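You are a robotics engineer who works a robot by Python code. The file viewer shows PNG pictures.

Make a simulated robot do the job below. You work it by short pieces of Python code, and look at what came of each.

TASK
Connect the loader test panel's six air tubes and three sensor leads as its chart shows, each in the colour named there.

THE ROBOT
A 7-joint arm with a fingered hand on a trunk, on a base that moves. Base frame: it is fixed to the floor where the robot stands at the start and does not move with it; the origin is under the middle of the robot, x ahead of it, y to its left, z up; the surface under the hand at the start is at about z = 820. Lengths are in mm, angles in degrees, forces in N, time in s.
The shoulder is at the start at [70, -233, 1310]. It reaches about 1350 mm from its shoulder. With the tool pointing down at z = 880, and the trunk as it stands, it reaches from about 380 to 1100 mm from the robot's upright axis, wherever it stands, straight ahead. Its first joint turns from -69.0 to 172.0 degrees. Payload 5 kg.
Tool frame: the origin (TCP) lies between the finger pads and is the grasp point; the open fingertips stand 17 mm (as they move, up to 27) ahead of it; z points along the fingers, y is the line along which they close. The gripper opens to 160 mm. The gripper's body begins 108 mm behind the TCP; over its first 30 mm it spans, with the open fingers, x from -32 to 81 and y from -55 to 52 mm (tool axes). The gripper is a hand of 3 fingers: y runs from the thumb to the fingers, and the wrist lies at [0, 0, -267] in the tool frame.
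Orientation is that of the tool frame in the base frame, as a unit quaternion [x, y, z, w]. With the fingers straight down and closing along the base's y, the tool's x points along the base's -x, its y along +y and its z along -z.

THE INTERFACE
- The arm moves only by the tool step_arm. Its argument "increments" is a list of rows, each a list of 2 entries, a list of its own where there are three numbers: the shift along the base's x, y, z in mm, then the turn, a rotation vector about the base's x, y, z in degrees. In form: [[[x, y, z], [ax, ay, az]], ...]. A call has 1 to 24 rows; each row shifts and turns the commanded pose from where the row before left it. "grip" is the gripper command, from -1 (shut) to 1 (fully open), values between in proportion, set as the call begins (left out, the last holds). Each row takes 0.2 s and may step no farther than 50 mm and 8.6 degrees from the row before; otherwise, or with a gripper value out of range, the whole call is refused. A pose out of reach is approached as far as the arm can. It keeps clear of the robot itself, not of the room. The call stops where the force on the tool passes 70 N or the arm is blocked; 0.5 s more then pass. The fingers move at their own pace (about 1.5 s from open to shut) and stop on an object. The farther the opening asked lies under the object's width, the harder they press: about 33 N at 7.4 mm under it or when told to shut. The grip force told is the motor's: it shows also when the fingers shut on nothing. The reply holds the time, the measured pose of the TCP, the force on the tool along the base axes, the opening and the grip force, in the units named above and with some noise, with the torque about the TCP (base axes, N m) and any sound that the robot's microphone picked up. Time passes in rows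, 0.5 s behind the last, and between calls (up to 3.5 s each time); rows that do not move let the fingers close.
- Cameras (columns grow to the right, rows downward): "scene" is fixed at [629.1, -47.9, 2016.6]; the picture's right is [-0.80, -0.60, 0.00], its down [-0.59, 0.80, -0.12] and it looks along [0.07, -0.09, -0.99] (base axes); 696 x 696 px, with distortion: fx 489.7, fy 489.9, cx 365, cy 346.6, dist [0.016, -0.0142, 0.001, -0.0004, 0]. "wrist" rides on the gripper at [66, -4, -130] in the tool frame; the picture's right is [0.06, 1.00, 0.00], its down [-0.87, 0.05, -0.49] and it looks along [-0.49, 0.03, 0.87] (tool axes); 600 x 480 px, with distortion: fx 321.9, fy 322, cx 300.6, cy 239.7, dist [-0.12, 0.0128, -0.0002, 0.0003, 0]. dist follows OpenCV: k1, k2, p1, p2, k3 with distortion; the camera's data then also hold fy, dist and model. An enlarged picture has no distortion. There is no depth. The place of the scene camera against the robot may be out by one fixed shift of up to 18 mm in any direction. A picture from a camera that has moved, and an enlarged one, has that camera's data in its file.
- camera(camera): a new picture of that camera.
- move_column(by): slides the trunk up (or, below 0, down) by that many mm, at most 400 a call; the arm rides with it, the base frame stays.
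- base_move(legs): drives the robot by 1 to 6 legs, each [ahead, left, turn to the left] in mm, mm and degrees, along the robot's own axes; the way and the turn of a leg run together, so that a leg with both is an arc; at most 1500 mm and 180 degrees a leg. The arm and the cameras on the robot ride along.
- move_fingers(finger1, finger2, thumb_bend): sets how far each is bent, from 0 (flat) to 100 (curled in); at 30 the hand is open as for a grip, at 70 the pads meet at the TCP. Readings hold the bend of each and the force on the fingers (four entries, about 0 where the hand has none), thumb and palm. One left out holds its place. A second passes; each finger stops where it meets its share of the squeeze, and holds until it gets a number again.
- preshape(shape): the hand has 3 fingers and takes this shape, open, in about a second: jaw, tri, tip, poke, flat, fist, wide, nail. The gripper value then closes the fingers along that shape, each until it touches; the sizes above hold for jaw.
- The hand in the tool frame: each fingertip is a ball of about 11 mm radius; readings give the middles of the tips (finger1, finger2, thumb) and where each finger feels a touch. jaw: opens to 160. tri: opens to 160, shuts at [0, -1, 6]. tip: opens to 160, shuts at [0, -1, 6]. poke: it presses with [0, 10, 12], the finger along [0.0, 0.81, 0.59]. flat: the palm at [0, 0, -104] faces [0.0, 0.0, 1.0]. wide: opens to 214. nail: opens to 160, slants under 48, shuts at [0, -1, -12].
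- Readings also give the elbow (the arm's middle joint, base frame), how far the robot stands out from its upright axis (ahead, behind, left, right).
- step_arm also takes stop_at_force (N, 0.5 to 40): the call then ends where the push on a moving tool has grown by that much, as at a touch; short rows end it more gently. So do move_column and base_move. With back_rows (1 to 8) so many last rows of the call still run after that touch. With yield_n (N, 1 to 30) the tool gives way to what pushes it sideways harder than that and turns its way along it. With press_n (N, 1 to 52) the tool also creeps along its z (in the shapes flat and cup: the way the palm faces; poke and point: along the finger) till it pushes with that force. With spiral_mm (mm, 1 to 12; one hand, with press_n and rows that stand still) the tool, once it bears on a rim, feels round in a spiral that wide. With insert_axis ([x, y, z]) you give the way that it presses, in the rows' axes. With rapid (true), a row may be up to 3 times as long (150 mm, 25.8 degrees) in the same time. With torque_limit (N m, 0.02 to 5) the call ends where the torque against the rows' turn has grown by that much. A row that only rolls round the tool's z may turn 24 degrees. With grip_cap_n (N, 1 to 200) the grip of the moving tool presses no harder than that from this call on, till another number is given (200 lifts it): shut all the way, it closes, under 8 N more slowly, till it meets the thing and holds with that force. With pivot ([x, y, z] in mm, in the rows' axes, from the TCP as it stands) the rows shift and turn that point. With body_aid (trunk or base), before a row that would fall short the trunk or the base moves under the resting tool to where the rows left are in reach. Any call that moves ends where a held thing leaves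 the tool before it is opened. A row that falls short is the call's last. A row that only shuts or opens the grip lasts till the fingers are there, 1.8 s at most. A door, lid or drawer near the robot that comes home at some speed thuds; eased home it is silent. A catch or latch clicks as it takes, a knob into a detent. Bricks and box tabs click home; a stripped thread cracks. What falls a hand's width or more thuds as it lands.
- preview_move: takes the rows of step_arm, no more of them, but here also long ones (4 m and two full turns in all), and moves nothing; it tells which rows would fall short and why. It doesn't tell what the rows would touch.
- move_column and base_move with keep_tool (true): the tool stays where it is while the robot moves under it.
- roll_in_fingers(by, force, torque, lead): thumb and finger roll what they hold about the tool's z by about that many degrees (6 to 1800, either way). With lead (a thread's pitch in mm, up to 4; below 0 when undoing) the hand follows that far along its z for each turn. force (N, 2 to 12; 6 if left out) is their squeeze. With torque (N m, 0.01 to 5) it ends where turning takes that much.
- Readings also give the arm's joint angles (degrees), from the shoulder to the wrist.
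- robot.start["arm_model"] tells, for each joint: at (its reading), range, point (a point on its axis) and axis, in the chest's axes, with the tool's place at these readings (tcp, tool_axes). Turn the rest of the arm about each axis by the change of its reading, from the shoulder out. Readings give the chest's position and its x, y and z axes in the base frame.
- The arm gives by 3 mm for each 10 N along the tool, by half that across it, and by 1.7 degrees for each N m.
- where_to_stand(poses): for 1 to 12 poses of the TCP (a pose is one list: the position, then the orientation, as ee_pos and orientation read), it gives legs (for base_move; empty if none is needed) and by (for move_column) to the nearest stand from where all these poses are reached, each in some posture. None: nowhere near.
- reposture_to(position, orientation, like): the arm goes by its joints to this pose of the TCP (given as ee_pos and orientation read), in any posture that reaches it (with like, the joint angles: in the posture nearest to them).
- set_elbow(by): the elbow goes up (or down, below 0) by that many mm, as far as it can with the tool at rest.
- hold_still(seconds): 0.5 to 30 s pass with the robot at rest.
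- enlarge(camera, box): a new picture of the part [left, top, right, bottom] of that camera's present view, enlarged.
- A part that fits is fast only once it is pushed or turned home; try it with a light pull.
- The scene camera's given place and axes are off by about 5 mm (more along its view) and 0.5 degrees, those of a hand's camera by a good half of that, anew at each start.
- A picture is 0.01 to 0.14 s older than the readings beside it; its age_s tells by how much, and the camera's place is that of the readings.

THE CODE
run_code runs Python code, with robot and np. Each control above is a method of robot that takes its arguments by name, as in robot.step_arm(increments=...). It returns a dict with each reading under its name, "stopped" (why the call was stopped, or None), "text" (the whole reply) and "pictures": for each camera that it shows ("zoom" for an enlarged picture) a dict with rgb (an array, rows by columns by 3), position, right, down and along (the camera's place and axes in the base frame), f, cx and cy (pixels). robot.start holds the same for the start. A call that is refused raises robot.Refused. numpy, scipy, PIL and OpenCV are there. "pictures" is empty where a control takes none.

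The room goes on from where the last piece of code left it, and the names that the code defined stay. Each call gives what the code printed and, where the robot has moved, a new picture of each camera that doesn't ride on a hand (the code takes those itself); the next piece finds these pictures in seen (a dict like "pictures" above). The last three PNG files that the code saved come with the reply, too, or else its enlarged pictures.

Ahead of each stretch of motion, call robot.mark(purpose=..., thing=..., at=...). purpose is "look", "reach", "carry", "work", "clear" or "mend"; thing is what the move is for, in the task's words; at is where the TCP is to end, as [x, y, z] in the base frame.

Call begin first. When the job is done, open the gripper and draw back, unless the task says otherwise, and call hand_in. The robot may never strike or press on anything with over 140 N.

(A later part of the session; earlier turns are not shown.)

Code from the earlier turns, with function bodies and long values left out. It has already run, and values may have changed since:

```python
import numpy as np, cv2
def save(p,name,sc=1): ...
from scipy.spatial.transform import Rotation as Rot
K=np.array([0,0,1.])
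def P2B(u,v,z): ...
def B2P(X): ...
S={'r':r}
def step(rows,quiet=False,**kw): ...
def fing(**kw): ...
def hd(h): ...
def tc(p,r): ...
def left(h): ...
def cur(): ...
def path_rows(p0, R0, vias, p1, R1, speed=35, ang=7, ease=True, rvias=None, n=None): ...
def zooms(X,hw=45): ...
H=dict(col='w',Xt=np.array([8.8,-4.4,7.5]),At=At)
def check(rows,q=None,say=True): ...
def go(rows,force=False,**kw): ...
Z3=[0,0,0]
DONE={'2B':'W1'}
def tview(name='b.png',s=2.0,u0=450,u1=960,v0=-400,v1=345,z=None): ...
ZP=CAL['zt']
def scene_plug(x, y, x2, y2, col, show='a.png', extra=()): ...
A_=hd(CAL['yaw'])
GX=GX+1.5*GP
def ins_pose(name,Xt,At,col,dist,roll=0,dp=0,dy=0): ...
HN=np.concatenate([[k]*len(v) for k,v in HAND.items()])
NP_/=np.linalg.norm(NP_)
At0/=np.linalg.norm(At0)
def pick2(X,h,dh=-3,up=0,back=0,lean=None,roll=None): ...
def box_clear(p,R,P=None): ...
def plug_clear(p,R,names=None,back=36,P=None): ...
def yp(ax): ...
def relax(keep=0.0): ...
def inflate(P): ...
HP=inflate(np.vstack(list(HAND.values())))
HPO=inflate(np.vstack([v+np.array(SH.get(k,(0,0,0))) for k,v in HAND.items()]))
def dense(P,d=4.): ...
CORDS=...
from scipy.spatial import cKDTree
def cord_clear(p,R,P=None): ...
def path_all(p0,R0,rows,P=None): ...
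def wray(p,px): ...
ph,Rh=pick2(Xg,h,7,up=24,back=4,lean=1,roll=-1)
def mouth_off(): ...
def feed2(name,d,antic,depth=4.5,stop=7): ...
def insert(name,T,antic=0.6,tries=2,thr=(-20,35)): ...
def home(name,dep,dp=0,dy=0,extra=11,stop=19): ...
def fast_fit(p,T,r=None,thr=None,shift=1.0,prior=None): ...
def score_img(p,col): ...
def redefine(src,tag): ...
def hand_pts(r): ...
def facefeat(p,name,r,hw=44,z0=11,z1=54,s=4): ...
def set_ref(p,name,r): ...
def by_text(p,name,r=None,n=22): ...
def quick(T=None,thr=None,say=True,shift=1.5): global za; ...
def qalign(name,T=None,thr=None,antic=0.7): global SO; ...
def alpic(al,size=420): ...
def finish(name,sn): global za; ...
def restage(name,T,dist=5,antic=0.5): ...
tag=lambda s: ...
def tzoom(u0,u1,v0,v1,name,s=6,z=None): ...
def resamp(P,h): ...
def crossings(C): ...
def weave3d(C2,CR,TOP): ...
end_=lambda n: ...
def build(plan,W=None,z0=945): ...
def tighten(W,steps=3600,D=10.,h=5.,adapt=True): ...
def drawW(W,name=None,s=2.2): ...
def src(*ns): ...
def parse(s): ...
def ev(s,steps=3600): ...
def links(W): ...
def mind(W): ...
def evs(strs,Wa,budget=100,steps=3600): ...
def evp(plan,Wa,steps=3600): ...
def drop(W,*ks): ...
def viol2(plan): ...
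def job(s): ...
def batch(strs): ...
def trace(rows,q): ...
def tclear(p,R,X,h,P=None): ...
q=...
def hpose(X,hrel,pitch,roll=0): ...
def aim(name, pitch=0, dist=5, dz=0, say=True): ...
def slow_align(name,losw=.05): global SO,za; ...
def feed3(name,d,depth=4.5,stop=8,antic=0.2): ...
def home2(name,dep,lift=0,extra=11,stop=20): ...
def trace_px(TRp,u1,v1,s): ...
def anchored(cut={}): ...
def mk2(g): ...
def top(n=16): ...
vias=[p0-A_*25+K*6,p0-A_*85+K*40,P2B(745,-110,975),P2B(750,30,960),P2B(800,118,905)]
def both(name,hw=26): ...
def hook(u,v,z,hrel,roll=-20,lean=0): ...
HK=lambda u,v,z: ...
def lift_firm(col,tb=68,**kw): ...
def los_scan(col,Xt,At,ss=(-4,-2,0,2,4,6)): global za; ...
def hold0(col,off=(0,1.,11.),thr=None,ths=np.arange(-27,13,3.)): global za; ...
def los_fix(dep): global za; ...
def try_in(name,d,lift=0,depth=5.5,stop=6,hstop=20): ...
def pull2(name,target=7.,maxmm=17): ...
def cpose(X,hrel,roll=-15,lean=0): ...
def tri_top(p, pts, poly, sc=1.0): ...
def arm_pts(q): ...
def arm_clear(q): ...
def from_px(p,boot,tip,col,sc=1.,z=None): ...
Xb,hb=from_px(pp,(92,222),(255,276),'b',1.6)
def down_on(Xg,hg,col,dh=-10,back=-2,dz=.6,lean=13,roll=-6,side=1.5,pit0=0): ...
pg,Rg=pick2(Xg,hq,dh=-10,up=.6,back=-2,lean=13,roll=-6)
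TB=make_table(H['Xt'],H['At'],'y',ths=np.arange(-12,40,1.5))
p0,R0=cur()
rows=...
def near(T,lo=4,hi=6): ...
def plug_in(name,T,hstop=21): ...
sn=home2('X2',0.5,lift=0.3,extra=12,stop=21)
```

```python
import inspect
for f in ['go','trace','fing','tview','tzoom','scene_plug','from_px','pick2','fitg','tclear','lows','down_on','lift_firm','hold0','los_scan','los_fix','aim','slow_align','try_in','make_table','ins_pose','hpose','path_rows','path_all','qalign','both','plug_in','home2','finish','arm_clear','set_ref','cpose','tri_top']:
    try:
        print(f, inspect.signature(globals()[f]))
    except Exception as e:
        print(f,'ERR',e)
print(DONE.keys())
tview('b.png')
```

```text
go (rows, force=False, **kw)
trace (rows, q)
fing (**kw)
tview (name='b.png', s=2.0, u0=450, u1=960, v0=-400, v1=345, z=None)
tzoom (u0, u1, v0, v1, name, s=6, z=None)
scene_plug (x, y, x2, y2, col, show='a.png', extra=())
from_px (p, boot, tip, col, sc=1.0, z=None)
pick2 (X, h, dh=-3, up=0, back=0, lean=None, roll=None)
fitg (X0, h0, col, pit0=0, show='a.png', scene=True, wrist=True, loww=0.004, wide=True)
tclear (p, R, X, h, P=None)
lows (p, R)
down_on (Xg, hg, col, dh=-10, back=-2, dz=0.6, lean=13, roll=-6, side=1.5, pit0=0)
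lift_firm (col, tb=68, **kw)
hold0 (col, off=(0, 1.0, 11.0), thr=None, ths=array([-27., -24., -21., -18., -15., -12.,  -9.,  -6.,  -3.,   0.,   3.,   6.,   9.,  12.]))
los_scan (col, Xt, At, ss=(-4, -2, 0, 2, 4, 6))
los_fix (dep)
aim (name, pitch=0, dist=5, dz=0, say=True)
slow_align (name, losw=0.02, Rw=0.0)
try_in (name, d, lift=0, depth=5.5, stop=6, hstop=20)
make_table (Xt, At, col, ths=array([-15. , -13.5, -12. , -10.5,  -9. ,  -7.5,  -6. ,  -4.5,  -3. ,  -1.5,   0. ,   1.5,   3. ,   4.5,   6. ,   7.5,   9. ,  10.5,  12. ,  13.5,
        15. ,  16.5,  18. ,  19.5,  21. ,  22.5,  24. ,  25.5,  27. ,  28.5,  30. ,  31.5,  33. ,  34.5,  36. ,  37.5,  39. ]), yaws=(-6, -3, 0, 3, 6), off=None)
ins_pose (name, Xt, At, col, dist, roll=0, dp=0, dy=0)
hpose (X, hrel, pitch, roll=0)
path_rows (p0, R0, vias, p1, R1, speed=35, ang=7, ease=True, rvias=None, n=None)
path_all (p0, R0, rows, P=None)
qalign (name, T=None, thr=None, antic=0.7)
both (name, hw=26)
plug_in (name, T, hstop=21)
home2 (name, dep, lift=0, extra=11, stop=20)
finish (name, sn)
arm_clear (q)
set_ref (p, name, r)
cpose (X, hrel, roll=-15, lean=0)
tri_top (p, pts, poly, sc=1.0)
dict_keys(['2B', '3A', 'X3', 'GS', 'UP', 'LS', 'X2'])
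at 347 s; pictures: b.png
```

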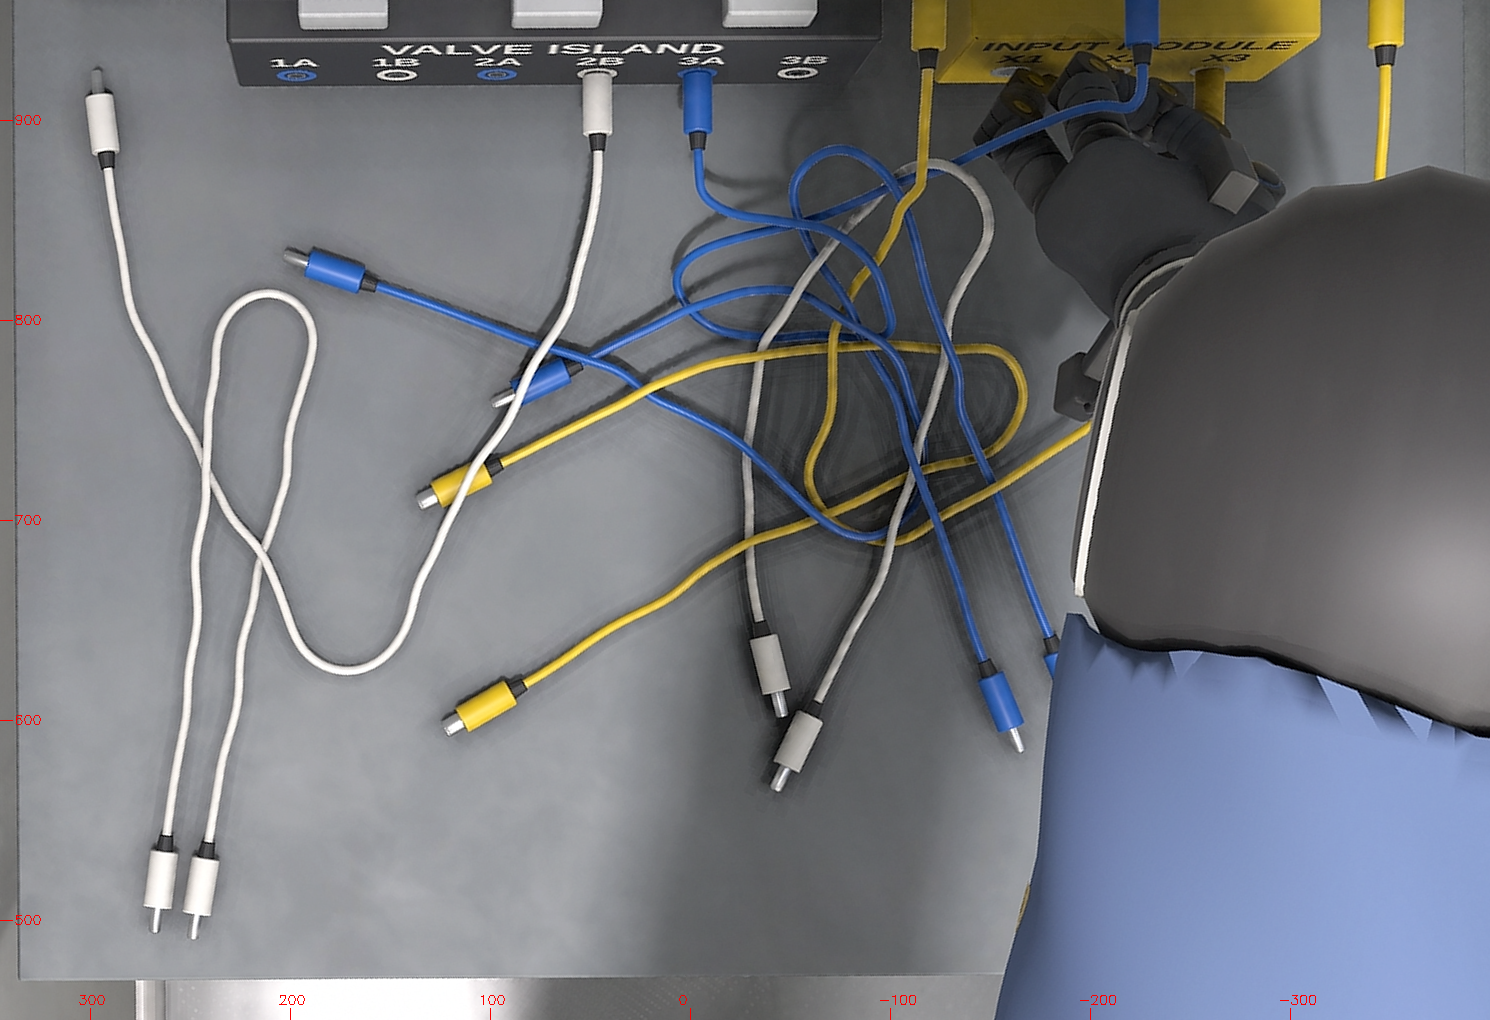

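```python
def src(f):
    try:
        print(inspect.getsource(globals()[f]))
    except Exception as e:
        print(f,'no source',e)
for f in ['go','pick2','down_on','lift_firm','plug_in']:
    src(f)
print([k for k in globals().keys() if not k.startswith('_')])
```

```text
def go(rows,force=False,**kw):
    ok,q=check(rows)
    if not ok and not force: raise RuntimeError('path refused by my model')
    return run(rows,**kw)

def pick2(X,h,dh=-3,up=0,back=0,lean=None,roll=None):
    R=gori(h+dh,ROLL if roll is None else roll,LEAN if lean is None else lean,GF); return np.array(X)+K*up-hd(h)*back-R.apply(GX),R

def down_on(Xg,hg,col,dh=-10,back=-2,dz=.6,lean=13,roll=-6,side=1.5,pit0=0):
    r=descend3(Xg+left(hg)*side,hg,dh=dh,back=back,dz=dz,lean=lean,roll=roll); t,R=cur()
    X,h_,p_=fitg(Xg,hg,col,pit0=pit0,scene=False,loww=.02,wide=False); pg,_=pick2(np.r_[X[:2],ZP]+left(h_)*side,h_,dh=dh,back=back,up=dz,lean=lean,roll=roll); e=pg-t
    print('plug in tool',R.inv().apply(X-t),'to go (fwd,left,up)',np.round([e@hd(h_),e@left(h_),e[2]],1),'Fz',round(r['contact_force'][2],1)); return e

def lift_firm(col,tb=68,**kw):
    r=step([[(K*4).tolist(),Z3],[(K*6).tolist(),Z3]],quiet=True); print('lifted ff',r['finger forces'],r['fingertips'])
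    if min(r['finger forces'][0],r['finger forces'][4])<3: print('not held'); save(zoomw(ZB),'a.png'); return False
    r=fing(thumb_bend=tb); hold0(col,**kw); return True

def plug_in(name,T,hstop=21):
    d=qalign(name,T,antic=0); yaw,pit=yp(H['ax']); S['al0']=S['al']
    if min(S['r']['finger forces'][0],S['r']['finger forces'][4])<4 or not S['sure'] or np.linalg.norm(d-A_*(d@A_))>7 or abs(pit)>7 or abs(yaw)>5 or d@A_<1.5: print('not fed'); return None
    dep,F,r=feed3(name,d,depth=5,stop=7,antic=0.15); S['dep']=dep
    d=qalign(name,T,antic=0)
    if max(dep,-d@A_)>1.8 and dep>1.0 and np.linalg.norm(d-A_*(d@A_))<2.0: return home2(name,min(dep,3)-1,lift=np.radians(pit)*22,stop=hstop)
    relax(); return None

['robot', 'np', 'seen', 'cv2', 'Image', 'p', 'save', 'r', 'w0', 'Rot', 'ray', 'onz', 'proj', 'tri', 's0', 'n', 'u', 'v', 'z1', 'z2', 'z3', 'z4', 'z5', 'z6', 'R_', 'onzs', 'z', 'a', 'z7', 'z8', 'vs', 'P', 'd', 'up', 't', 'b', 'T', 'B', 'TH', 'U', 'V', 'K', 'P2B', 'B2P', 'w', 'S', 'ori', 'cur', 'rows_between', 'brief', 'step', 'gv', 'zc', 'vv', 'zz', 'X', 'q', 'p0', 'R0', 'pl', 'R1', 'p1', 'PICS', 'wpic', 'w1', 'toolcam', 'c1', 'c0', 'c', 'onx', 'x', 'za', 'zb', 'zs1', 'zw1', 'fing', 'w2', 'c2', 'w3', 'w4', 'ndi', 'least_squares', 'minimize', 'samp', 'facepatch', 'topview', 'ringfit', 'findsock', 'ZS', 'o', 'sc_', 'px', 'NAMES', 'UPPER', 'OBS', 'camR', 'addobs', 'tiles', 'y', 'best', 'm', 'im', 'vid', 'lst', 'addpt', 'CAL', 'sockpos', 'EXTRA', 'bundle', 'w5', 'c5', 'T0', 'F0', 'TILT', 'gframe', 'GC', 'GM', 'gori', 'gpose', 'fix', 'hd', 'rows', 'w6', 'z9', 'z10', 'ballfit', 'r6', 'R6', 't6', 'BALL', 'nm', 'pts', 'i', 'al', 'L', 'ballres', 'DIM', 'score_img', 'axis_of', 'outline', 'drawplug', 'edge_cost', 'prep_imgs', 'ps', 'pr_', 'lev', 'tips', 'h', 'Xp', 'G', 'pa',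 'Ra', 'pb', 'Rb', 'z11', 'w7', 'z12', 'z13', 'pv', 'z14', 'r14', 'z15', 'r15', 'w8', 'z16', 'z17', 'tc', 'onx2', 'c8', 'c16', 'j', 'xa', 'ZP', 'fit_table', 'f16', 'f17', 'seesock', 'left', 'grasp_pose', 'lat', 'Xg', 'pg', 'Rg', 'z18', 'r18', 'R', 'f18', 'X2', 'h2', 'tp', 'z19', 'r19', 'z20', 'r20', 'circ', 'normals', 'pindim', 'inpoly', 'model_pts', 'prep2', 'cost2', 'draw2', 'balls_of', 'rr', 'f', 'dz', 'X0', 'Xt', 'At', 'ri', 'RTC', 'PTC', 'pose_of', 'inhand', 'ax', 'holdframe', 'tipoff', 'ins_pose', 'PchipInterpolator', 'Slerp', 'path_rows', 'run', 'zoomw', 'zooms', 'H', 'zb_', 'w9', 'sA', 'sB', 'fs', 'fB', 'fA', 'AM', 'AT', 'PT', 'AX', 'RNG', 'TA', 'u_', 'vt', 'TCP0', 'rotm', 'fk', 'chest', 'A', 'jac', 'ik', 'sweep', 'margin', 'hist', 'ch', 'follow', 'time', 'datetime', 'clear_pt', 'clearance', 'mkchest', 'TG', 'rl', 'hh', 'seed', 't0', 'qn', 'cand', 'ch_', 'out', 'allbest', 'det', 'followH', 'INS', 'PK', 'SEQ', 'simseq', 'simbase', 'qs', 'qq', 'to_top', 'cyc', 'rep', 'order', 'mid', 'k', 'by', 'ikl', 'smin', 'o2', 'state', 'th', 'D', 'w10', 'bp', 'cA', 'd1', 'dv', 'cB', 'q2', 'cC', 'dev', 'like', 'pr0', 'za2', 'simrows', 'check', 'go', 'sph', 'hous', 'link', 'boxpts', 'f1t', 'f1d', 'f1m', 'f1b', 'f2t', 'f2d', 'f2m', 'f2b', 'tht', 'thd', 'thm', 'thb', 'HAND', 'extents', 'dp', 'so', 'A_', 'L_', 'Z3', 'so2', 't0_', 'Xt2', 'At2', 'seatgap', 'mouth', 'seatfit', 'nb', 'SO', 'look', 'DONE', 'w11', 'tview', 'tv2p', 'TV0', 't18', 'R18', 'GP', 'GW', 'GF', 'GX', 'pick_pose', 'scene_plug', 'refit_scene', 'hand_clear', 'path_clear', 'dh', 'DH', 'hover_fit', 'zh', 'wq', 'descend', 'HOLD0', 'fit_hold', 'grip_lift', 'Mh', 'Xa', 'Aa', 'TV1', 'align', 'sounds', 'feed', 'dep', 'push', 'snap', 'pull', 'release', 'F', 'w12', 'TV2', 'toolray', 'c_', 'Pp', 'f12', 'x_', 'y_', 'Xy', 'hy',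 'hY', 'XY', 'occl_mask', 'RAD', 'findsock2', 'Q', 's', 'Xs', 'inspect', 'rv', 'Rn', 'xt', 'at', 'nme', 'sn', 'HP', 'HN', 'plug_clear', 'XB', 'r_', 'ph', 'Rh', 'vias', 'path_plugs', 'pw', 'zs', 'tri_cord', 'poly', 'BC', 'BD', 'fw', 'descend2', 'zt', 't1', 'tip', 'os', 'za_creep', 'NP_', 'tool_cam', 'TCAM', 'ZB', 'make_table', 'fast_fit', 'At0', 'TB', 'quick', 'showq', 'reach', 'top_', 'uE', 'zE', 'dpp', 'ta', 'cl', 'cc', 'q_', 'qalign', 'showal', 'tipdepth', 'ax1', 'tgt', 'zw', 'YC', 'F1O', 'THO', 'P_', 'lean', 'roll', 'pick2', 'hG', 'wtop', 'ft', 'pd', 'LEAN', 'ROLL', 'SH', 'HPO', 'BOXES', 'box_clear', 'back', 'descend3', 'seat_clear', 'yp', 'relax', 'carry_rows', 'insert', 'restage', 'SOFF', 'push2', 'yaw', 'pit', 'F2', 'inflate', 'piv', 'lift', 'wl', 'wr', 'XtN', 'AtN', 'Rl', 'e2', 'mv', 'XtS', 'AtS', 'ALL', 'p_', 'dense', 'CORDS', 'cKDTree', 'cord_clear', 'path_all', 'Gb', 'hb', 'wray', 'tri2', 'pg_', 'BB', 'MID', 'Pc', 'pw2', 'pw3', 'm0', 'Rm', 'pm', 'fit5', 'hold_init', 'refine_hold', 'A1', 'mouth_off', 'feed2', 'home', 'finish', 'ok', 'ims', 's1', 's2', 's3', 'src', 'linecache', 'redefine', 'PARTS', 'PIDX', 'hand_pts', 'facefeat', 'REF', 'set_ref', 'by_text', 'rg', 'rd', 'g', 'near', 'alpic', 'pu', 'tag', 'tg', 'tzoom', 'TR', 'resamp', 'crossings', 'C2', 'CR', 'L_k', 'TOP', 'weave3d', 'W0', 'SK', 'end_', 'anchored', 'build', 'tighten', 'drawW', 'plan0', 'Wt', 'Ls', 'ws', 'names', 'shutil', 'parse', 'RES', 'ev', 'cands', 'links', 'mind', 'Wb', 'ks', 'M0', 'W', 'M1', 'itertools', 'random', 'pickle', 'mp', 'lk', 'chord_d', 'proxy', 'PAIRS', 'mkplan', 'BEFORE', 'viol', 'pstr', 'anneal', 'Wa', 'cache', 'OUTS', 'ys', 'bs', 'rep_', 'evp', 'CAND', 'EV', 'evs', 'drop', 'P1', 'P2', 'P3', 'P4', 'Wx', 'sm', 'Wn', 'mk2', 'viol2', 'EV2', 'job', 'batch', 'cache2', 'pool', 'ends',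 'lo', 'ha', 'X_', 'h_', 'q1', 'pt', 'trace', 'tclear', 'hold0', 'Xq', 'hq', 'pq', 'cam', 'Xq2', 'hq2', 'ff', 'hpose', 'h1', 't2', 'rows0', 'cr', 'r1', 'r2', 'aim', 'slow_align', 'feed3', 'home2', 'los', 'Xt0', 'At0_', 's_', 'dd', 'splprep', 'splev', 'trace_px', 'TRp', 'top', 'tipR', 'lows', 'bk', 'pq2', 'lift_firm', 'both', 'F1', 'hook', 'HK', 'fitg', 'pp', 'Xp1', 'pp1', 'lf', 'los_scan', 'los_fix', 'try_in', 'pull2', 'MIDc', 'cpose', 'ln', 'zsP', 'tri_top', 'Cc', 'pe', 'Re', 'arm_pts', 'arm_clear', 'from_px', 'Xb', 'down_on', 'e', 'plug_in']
at 347 s; pictures: none, as the robot has not moved
```

```python
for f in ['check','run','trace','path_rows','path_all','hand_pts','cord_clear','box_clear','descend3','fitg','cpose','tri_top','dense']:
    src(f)
for k in CORDS: print(k, np.round([B2P(x) for x in np.array(CORDS[k])[::max(1,len(CORDS[k])//8)]]).tolist())
```

```text
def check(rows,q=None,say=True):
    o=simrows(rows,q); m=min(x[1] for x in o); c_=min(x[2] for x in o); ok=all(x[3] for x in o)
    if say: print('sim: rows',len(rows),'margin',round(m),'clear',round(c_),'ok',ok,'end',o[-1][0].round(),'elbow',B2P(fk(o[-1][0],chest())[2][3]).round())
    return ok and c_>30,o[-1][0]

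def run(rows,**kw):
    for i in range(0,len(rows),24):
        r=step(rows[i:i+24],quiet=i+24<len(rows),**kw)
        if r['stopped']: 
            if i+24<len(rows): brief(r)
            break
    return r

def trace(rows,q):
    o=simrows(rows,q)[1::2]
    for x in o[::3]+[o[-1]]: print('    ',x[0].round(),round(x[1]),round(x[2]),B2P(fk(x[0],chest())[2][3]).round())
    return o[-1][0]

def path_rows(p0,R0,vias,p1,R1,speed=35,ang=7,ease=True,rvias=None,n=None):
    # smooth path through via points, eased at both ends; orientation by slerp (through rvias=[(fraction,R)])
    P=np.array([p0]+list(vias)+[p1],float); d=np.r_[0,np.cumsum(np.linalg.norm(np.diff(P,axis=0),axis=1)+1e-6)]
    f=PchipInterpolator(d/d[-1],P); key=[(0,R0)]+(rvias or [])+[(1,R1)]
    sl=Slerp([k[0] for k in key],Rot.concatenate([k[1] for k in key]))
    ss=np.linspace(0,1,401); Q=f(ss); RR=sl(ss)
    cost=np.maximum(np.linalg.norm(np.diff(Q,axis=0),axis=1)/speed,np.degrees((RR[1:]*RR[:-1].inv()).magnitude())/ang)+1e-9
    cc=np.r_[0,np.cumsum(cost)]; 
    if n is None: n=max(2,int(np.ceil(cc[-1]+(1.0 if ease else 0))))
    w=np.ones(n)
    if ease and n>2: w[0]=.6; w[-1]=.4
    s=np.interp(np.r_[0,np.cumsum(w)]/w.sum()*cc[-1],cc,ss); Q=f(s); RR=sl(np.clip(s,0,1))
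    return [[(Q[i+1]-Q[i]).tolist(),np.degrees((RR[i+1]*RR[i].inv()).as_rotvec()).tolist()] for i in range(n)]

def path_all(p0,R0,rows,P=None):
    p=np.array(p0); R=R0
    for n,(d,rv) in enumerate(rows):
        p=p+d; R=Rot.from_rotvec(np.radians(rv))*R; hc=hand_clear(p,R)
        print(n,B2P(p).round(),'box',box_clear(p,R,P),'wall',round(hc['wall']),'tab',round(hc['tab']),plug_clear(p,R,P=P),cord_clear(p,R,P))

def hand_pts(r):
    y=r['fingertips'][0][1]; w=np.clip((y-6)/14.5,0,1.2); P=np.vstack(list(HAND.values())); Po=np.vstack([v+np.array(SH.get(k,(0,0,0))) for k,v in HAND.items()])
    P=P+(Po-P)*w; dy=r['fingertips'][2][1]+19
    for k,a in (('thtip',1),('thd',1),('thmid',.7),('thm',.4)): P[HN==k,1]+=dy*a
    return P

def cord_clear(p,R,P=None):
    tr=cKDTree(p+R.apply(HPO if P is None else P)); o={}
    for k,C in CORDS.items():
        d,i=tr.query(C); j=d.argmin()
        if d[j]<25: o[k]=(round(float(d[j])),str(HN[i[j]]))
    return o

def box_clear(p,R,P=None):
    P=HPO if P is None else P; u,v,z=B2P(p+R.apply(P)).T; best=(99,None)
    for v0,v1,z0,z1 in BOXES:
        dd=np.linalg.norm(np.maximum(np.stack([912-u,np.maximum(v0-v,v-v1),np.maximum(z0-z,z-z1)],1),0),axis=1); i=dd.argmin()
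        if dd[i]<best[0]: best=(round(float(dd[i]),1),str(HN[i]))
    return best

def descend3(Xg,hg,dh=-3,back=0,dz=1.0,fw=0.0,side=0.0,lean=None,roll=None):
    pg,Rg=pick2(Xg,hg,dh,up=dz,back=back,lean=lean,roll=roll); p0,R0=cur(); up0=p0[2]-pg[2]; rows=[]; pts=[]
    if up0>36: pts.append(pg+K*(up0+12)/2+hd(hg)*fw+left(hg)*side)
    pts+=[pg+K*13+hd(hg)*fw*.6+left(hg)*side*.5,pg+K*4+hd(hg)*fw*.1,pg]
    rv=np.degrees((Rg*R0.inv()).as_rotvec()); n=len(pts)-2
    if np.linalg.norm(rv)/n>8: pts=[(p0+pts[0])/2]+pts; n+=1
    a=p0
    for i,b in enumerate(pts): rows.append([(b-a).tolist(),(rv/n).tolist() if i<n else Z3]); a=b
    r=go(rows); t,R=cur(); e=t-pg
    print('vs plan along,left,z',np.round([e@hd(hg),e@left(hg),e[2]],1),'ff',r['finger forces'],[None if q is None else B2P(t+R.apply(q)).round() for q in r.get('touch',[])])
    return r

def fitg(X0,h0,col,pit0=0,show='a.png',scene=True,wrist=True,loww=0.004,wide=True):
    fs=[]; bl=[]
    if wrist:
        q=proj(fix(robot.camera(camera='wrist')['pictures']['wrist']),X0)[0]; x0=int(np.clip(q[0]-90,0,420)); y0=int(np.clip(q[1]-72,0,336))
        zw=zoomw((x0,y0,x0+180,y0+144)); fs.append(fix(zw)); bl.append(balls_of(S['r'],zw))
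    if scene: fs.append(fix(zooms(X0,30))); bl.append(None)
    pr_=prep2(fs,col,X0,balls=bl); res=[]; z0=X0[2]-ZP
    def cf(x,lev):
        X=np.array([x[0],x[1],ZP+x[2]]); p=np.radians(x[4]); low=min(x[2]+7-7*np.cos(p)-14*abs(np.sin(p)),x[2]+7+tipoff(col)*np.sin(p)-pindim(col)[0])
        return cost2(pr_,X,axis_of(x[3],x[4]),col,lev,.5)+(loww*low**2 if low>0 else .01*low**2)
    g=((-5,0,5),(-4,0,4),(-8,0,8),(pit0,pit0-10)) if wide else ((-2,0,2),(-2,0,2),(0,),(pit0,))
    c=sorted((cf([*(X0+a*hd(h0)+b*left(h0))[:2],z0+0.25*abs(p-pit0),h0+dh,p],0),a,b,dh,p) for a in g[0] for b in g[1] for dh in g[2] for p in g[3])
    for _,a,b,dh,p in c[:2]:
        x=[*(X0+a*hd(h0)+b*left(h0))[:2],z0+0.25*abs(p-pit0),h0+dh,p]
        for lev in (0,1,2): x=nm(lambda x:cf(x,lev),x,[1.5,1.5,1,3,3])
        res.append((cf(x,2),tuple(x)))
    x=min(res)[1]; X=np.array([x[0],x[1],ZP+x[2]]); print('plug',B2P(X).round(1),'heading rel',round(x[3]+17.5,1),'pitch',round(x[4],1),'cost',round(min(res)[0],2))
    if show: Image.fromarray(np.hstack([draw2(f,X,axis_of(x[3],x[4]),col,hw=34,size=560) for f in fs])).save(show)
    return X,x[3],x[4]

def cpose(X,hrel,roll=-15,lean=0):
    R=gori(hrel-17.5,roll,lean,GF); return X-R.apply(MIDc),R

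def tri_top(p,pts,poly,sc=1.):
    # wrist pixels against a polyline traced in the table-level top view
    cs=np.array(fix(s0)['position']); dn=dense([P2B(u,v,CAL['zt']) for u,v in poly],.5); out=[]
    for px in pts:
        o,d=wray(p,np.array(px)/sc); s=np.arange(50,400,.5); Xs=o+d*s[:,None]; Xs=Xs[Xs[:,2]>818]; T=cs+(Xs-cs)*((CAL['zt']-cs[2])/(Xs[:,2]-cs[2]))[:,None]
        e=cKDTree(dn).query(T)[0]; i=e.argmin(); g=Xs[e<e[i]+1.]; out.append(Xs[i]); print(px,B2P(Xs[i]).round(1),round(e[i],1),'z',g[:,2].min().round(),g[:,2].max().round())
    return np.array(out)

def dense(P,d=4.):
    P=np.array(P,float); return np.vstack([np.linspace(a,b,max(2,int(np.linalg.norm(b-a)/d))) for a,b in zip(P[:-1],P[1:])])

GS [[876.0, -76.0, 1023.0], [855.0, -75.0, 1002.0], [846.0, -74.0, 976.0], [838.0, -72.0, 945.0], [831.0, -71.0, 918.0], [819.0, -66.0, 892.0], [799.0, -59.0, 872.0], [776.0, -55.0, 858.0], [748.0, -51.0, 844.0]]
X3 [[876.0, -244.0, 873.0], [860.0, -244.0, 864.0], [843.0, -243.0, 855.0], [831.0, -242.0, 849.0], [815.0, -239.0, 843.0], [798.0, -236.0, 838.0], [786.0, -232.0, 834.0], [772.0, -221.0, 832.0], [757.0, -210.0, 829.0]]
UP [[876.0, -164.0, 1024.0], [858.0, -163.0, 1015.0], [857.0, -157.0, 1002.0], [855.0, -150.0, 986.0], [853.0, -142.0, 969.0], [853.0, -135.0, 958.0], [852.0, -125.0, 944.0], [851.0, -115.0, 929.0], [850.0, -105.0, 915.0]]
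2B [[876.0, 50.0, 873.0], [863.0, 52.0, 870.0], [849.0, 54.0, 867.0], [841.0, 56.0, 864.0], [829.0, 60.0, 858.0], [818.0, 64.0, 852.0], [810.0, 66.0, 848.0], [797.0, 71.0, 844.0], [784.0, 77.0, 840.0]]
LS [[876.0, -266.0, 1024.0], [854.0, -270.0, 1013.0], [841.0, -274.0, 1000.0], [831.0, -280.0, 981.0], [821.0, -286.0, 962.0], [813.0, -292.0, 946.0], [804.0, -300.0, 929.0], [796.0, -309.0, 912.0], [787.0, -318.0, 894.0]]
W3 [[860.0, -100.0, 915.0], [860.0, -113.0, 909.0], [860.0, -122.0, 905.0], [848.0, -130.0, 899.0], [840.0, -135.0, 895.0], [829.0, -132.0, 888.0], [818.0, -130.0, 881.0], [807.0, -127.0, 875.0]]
at 347 s; pictures: none, as the robot has not moved
```

```python
Xb,hb=scene_plug(375,286,285,252,'blue')[:2]
print(B2P(Xb),hb+17.5)
p0,R0=cur()
ph,Rh=pick2(Xb,hb,dh=-12,up=26,back=-2,lean=13,roll=-6)
print(B2P(ph))
vias=[p0-A_*25+K*6, p0-A_*85+K*40, P2B(750,-110,975), P2B(752,30,955), P2B(800,150,900)]
rows=path_rows(p0,R0,vias,ph,Rh,speed=42,ang=7,rvias=[(.22,R0)])
ok,q=check(rows); trace(rows,None); path_all(p0,R0,rows); print(arm_clear(q))
pg,Rg=pick2(Xb,hb,dh=-12,up=.6,back=-2,lean=13,roll=-6); print(lows(pg,Rg),tclear(pg,Rg,Xb,hb),box_clear(pg,Rg),cord_clear(pg,Rg))
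```

```text
Traceback (most recent call last):
  File "code252", line 1, in <module>
    Xb,hb=scene_plug(375,286,285,252,'blue')[:2]
          ~~~~~~~~~~^^^^^^^^^^^^^^^^^^^^^^^^
  File "code66", line 9, in scene_plug
    return refit_scene(X,h,col,show)
  File "code66", line 11, in refit_scene
    z=fix(zooms(X,30)); pr_=prep2([z],col,X); x=[X[0],X[1],h]
                            ~~~~~^^^^^^^^^^^
  File "code31", line 30, in prep2
    sg=max(smm/mmpx,0.8); G.append([ndi.gaussian_filter(im,sg,order=o)*sg for im in (a,lum) for o in ((0,1),(1,0))])
                                    ~~~~~~~~~~~~~~~~~~~^^^^^^^^^^^^^^^
RuntimeError: sequence argument must have length equal to input rank
at 347 s; pictures: 886_zoom.png
```

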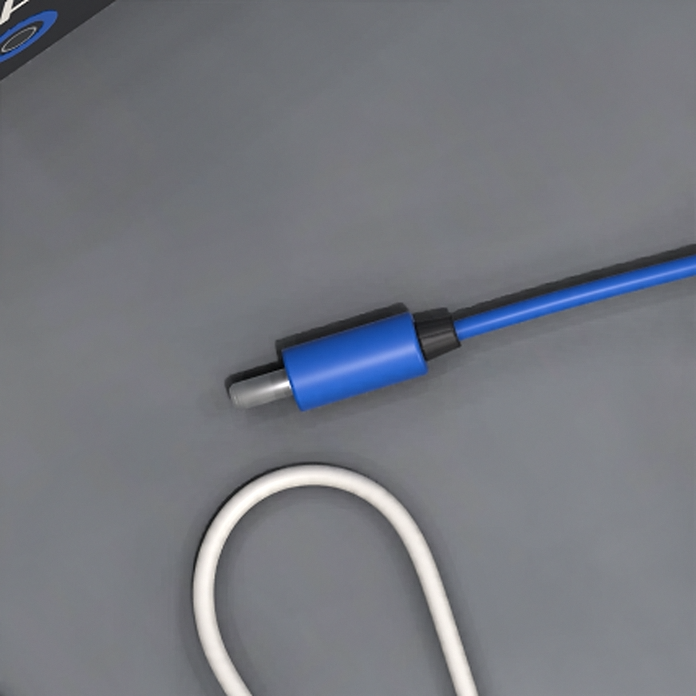

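```python
Xb,hb=scene_plug(375,286,285,252,'b')[:2]
p0,R0=cur()
ph,Rh=pick2(Xb,hb,dh=-12,up=26,back=-2,lean=13,roll=-6)
print(B2P(ph))
vias=[p0-A_*25+K*6, p0-A_*85+K*40, P2B(750,-110,975), P2B(752,30,955), P2B(800,150,900)]
rows=path_rows(p0,R0,vias,ph,Rh,speed=42,ang=7,rvias=[(.22,R0)])
ok,q=check(rows); trace(rows,None); path_all(p0,R0,rows); print(arm_clear(q))
pg,Rg=pick2(Xb,hb,dh=-12,up=.6,back=-2,lean=13,roll=-6); print(lows(pg,Rg),tclear(pg,Rg,Xb,hb),box_clear(pg,Rg),cord_clear(pg,Rg))
```

```text
plug [823.68 177.33 826.63] heading rel 71.5
[827.84 174.95 863.78]
sim: rows 15 margin 25 clear 85 ok True end [ -7.  96. -87.  87.  52.   1.  46.] elbow [ 653.  -45. 1517.]
     [  -8.  103. -101.  100.   24.  -37.  102.] 44 139 [ 646.  -42. 1588.]
     [ -11.  109. -104.  114.   38.  -44.   89.] 30 145 [ 637.  -29. 1638.]
     [ -11.  109. -104.  119.   57.  -37.   63.] 25 152 [ 636.  -28. 1641.]
     [ -9. 108. -97. 113.  57. -26.  52.] 27 196 [ 640.  -31. 1626.]
     [ -8. 102. -89.  98.  53.  -9.  47.] 31 137 [ 649.  -39. 1571.]
     [ -7.  96. -87.  87.  52.   1.  46.] 32 85 [ 653.  -45. 1517.]
0 [ 873. -192.  893.] box (27.2, 'f1d') wall 128 tab 53 {'X3': (23.6, 'thtip'), 'X2': (8.1, 'thtip')} {'UP': (2, 'f1mid'), 'W3': (10, 'f1d')}
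1 [ 837. -195.  909.] box (63.0, 'f1d') wall 126 tab 69 {} {'UP': (17, 'f2m'), 'W3': (13, 'f1d')}
2 [ 806. -190.  932.] box (95.0, 'f1d') wall 131 tab 92 {} {}
3 [ 782. -167.  953.] box (99, None) wall 150 tab 113 {} {}
4 [ 762. -137.  969.] box (99, None) wall 175 tab 130 {} {}
5 [ 748. -102.  975.] box (99, None) wall 202 tab 136 {} {}
6 [743. -64. 972.] box (99, None) wall 228 tab 133 {} {}
7 [745. -25. 966.] box (99, None) wall 257 tab 127 {} {}
8 [750.  14. 959.] box (99, None) wall 287 tab 120 {} {}
9 [756.  51. 949.] box (99, None) wall 284 tab 111 {} {}
10 [767.  87. 937.] box (99, None) wall 251 tab 98 {} {}
11 [781. 120. 921.] box (99, None) wall 221 tab 82 {} {}
12 [799. 149. 901.] box (73.9, 'thm') wall 196 tab 62 {} {}
13 [819. 169. 875.] box (44.6, 'thm') wall 179 tab 35 {} {'2B': (21, 'thm')}
14 [828. 175. 864.] box (32.6, 'thm') wall 174 tab 23 {} {'2B': (23, 'thm')}
{}
(np.float64(3.3), np.float64(-2.4)) (1.7, 'thtip') (32.6, 'thm') {'2B': (10, 'palm')}
at 347 s; pictures: a.png
```

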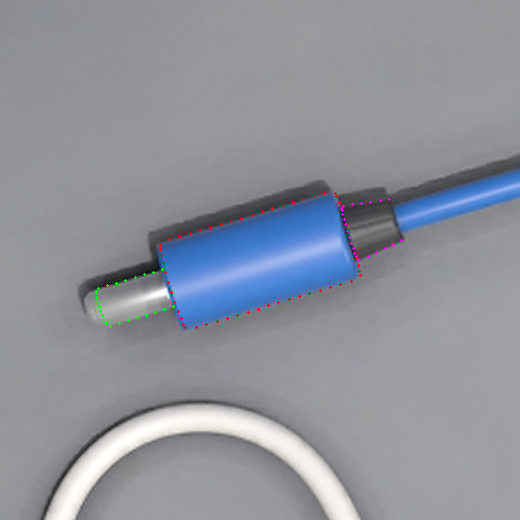

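```python
robot.mark(purpose='reach',thing='blue tube plug for 2A',at=ph.tolist())
r=go(rows)
Xg,hg,pg_=fitg(Xb,hb,'b',scene=False,loww=.02)
save(robot.camera(camera='wrist')['pictures']['wrist'],'b.png')
```

```text
sim: rows 15 margin 25 clear 85 ok True end [ -7.  96. -87.  87.  52.   1.  46.] elbow [ 653.  -45. 1517.]
t 350.2 P [829.36 174.99 866.  ] F(uvz) [-0.6   0.23  0.4 ] M [0.03, 0.0, 0.0] open 30.0 gf 0.1 J [-6.2, 96.6, -88.0, 87.0, 52.6, 1.0, 46.2] stop: None
plug [823.4 178.7 827. ] heading rel 71.6 pitch 1.3 cost -0.55
at 350 s; pictures: scene, a.png, b.png
```

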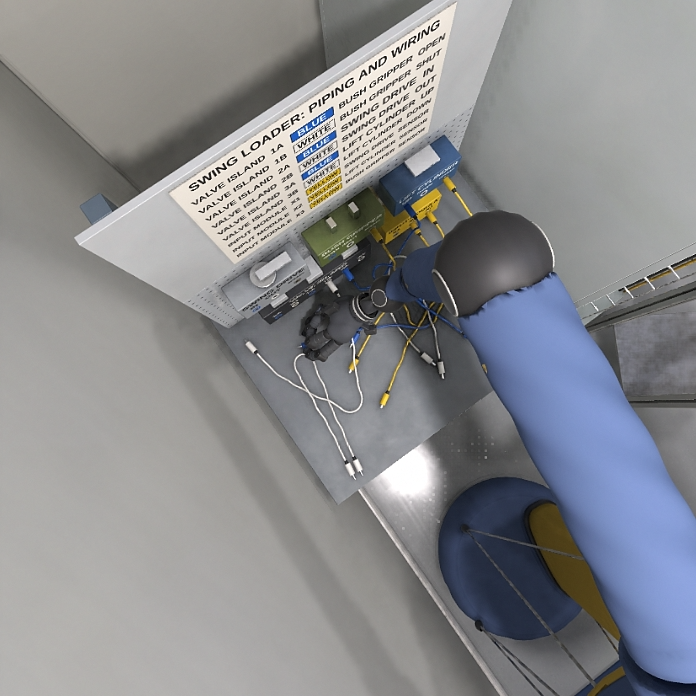

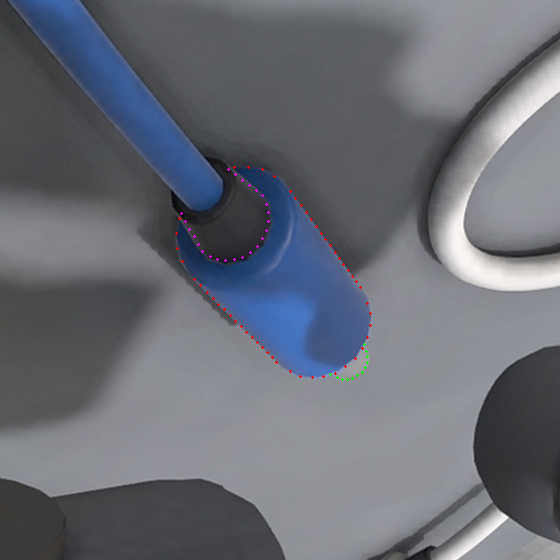

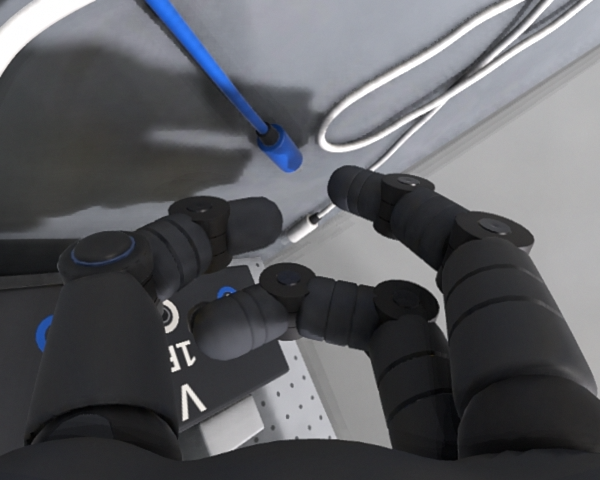

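```python
pw=robot.camera(camera='wrist')['pictures']['wrist']
Q=[]
for px in [(352,100),(335,115),(324,130),(323,140),(331,148),(350,147),(375,137)]:
    o,d=wray(pw,np.array(px,float)); Q.append(o+d*(822.3-o[2])/d[2])
Q=dense(Q,1.); print(np.round(B2P(Q[::10])))
for dh in (-12,-6):
    pg,Rg=pick2(Xg+left(hg)*1.5,hg,dh=dh,up=.6,back=-2,lean=13,roll=-6)
    P=pg+Rg.apply(HPO); d,i=cKDTree(P).query(Q); j=d.argmin(); print(dh,round(d[j],1),HN[i[j]],B2P(Q[j]).round(),lows(pg,Rg),tclear(pg,Rg,Xg,hg))
```

```text
[[784. 192. 822.]
 [795. 193. 822.]
 [804. 197. 822.]
 [811. 205. 822.]
 [813. 215. 822.]
 [810. 224. 822.]
 [806. 233. 822.]
 [797. 239. 822.]]
-12 3.6 f1tip [798. 194. 822.] (np.float64(3.8), np.float64(-2.0)) (0.2, 'thtip')
-6 4.8 f1tip [797. 194. 822.] (np.float64(3.8), np.float64(-2.0)) (0.9, 'thtip')
at 350 s; pictures: none, as the robot has not moved
```

```python
e=down_on(Xg,hg,'b',dh=-10,back=-2,dz=.6,lean=13,roll=-6,side=1.0)
```

```text
sim: rows 3 margin 32 clear 81 ok True end [ -6.  94. -88.  83.  52.   3.  45.] elbow [ 652.  -49. 1491.]
t 351.2 P [826.99 176.55 840.3 ] F(uvz) [0.83 0.68 2.5 ] M [-0.14, -0.07, 0.03] open 29.2 gf 1.6 J [-6.1, 93.8, -87.4, 83.6, 51.9, 3.1, 44.8] stop: None
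vs plan along,left,z [-0.1  0.9 -0.9] ff [0.1, 0.0, 0.1, 0.0, 2.6, 0.0] [None, None, array([851., 142., 818.])]
plug [821.3 176.6 825.4] heading rel 71.4 pitch 0.1 cost -0.48
plug in tool [10.9  -2.23  7.17] to go (fwd,left,up) [-2.6  0.4  0.5] Fz 2.5
at 351 s; pictures: scene, a.png
```

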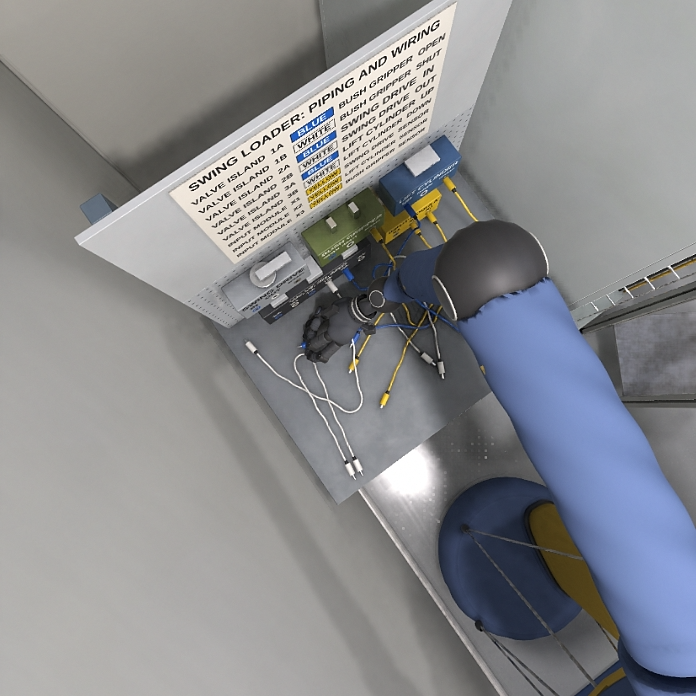

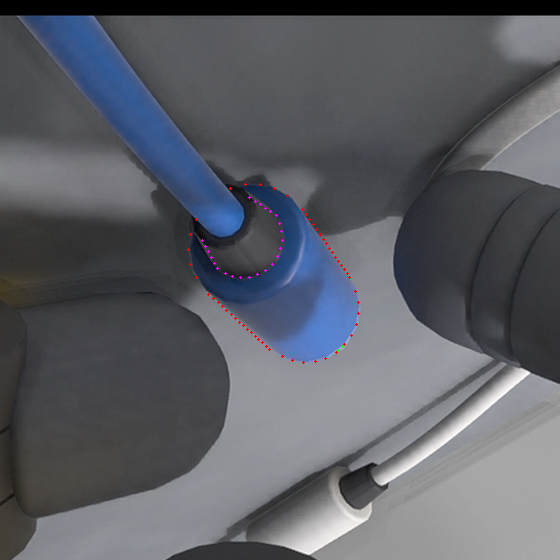

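```python
print(GX,S['r']['fingertips'])
step([[(-hd(hg)*2.2+K*.4).tolist(),Z3]])
r=fing(finger1=78)
ok=lift_firm('b',tb=68,off=(0,1,10.5))
```

```text
[7.7  0.14 9.79] [[14.7, 21.2, 6.4], [-14.9, -25.5, -52.4], [-0.4, -18.8, -5.1]]
t 352.0 P [824.76 173.96 838.7 ] F(uvz) [0.41 0.02 2.1 ] M [-0.05, -0.02, 0.01] open 28.8 gf 1.1 J [-6.2, 93.8, -87.6, 83.7, 52.4, 3.1, 45.0] stop: None
t 353.3 bend [74.0, 100.0, 61.0] tips [[15.4, 2.8, -3.3], [-14.9, -25.5, -52.4], [0.0, -21.6, -4.1]] ff [12.0, 0.0, 0.1, 0.1, 12.4, 0.1] gf 12.2 F(uvz) [-1.19  2.45  6.8 ] stop None
lifted ff [12.5, 0.1, 0.1, 0.0, 12.9, 0.1] [[15.4, 2.8, -3.3], [-14.9, -25.5, -52.4], [0.0, -21.6, -4.1]]
t 355.1 bend [76.0, 100.0, 69.0] tips [[14.7, -1.0, -4.1], [-14.9, -25.5, -52.4], [-0.7, -10.2, -0.7]] ff [0.0, 0.0, 0.0, 0.0, 0.0, 0.0] gf 0.0 F(uvz) [ 0.72 -0.61  3.1 ] stop None
first guess [ 8.33 -8.75  9.03] [11.27  3.97] -0.09
hold [ 8.17 -8.57  8.26] [-0.79  0.49  0.36] cost -0.124 x [ 0.1  0.5 -0.6 -0.8  1. ] | behind 1.5 off axis 11.0 R [14.7 12.4] yaw,pitch [58.5 27. ]
los costs [-0.11 -0.12 -0.12 -0.12 -0.12 -0.12] -> 1.9
hold [ 7.35 -8.52  9.97] [-0.8   0.48  0.35] behind 2.6 off axis 12.4 yaw,pitch [57.3 28. ]
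at 355 s; pictures: scene, a.png
```

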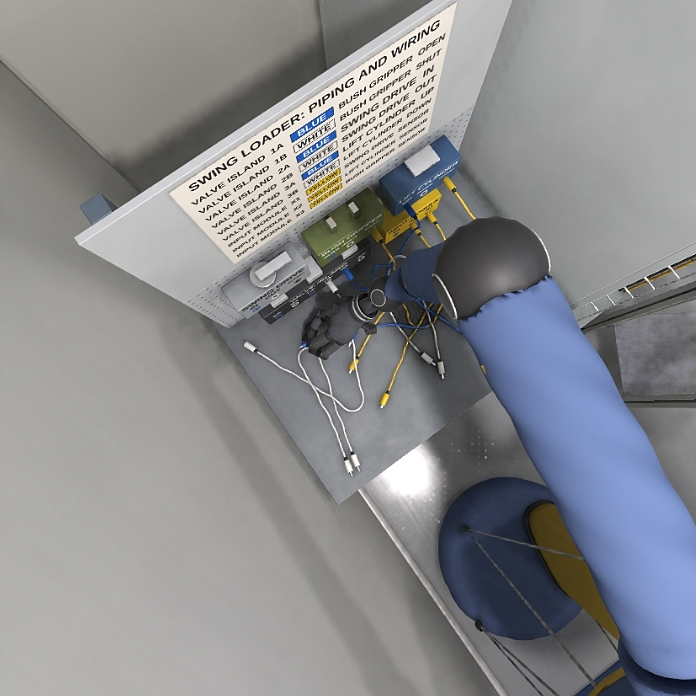

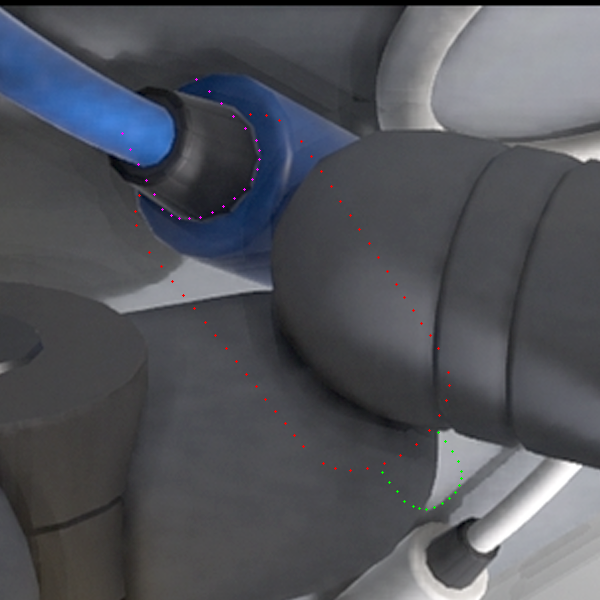

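```python
pw=robot.camera(camera='wrist')['pictures']['wrist']; save(pw,'b.png')
zs=zooms(Xg,30); save(zs,'c.png')
t,R=cur(); print(B2P(t))
X1_,h1_,p1_=fitg(Xg+left(hg)*4,hg,'b',scene=False,loww=.02)
ft=np.array(S['r']['fingertips']); print([B2P(t+R.apply(f)).round(1) for f in ft])
```

```text
[825.93 175.46 847.04]
plug [817.6 171.1 826.7] heading rel 60.1 pitch -0.4 cost -0.06
[array([816. , 166. , 840.3]), array([845.2, 129.1, 880.1]), array([833.6, 169.6, 843.6])]
at 355 s; pictures: b.png, c.png, a.png
```

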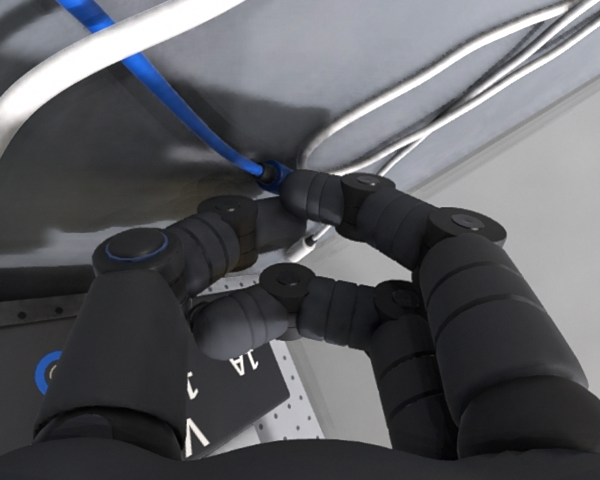

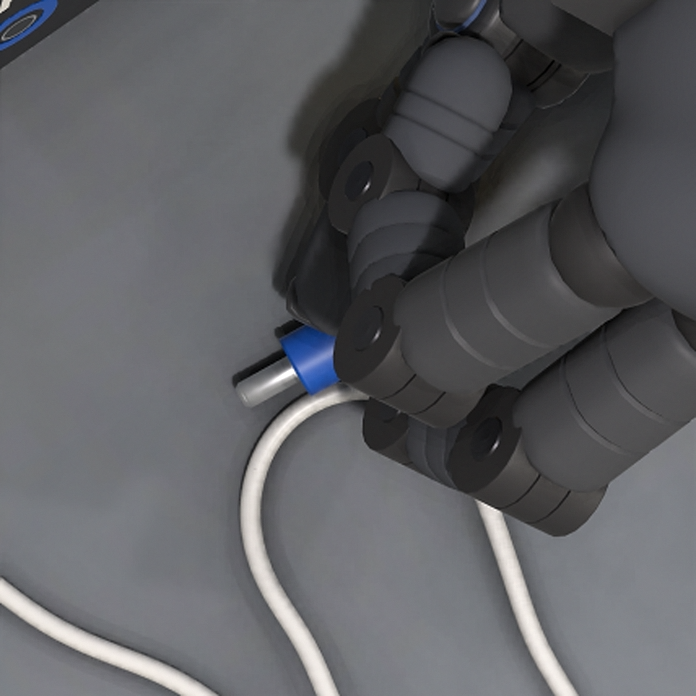

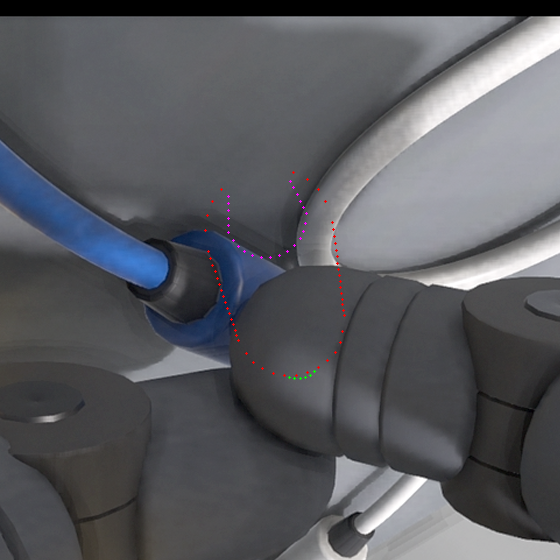

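```python
robot.mark(purpose='mend',thing='blue tube plug for 2A',at=cur()[0].tolist())
r=fing(finger1=65,thumb_bend=61)
pw=robot.camera(camera='wrist')['pictures']['wrist']; save(pw,'b.png')
zs=zooms(Xg,30); save(zs,'c.png')
X1_,h1_,p1_=fitg(P2B(820,178,ZP),hg+8,'b',scene=False,loww=.02)
```

```text
t 356.4 bend [65.0, 100.0, 61.0] tips [[15.1, 19.6, 5.5], [-14.9, -25.5, -52.4], [0.3, -21.7, -3.4]] ff [0.0, 0.0, 0.1, 0.0, 0.1, 0.0] gf 0.1 F(uvz) [ 0.56 -0.45  1.  ] stop None
plug [825.  176.9 826.3] heading rel 74.8 pitch 0.2 cost -0.52
at 356 s; pictures: scene, b.png, c.png, a.png
```

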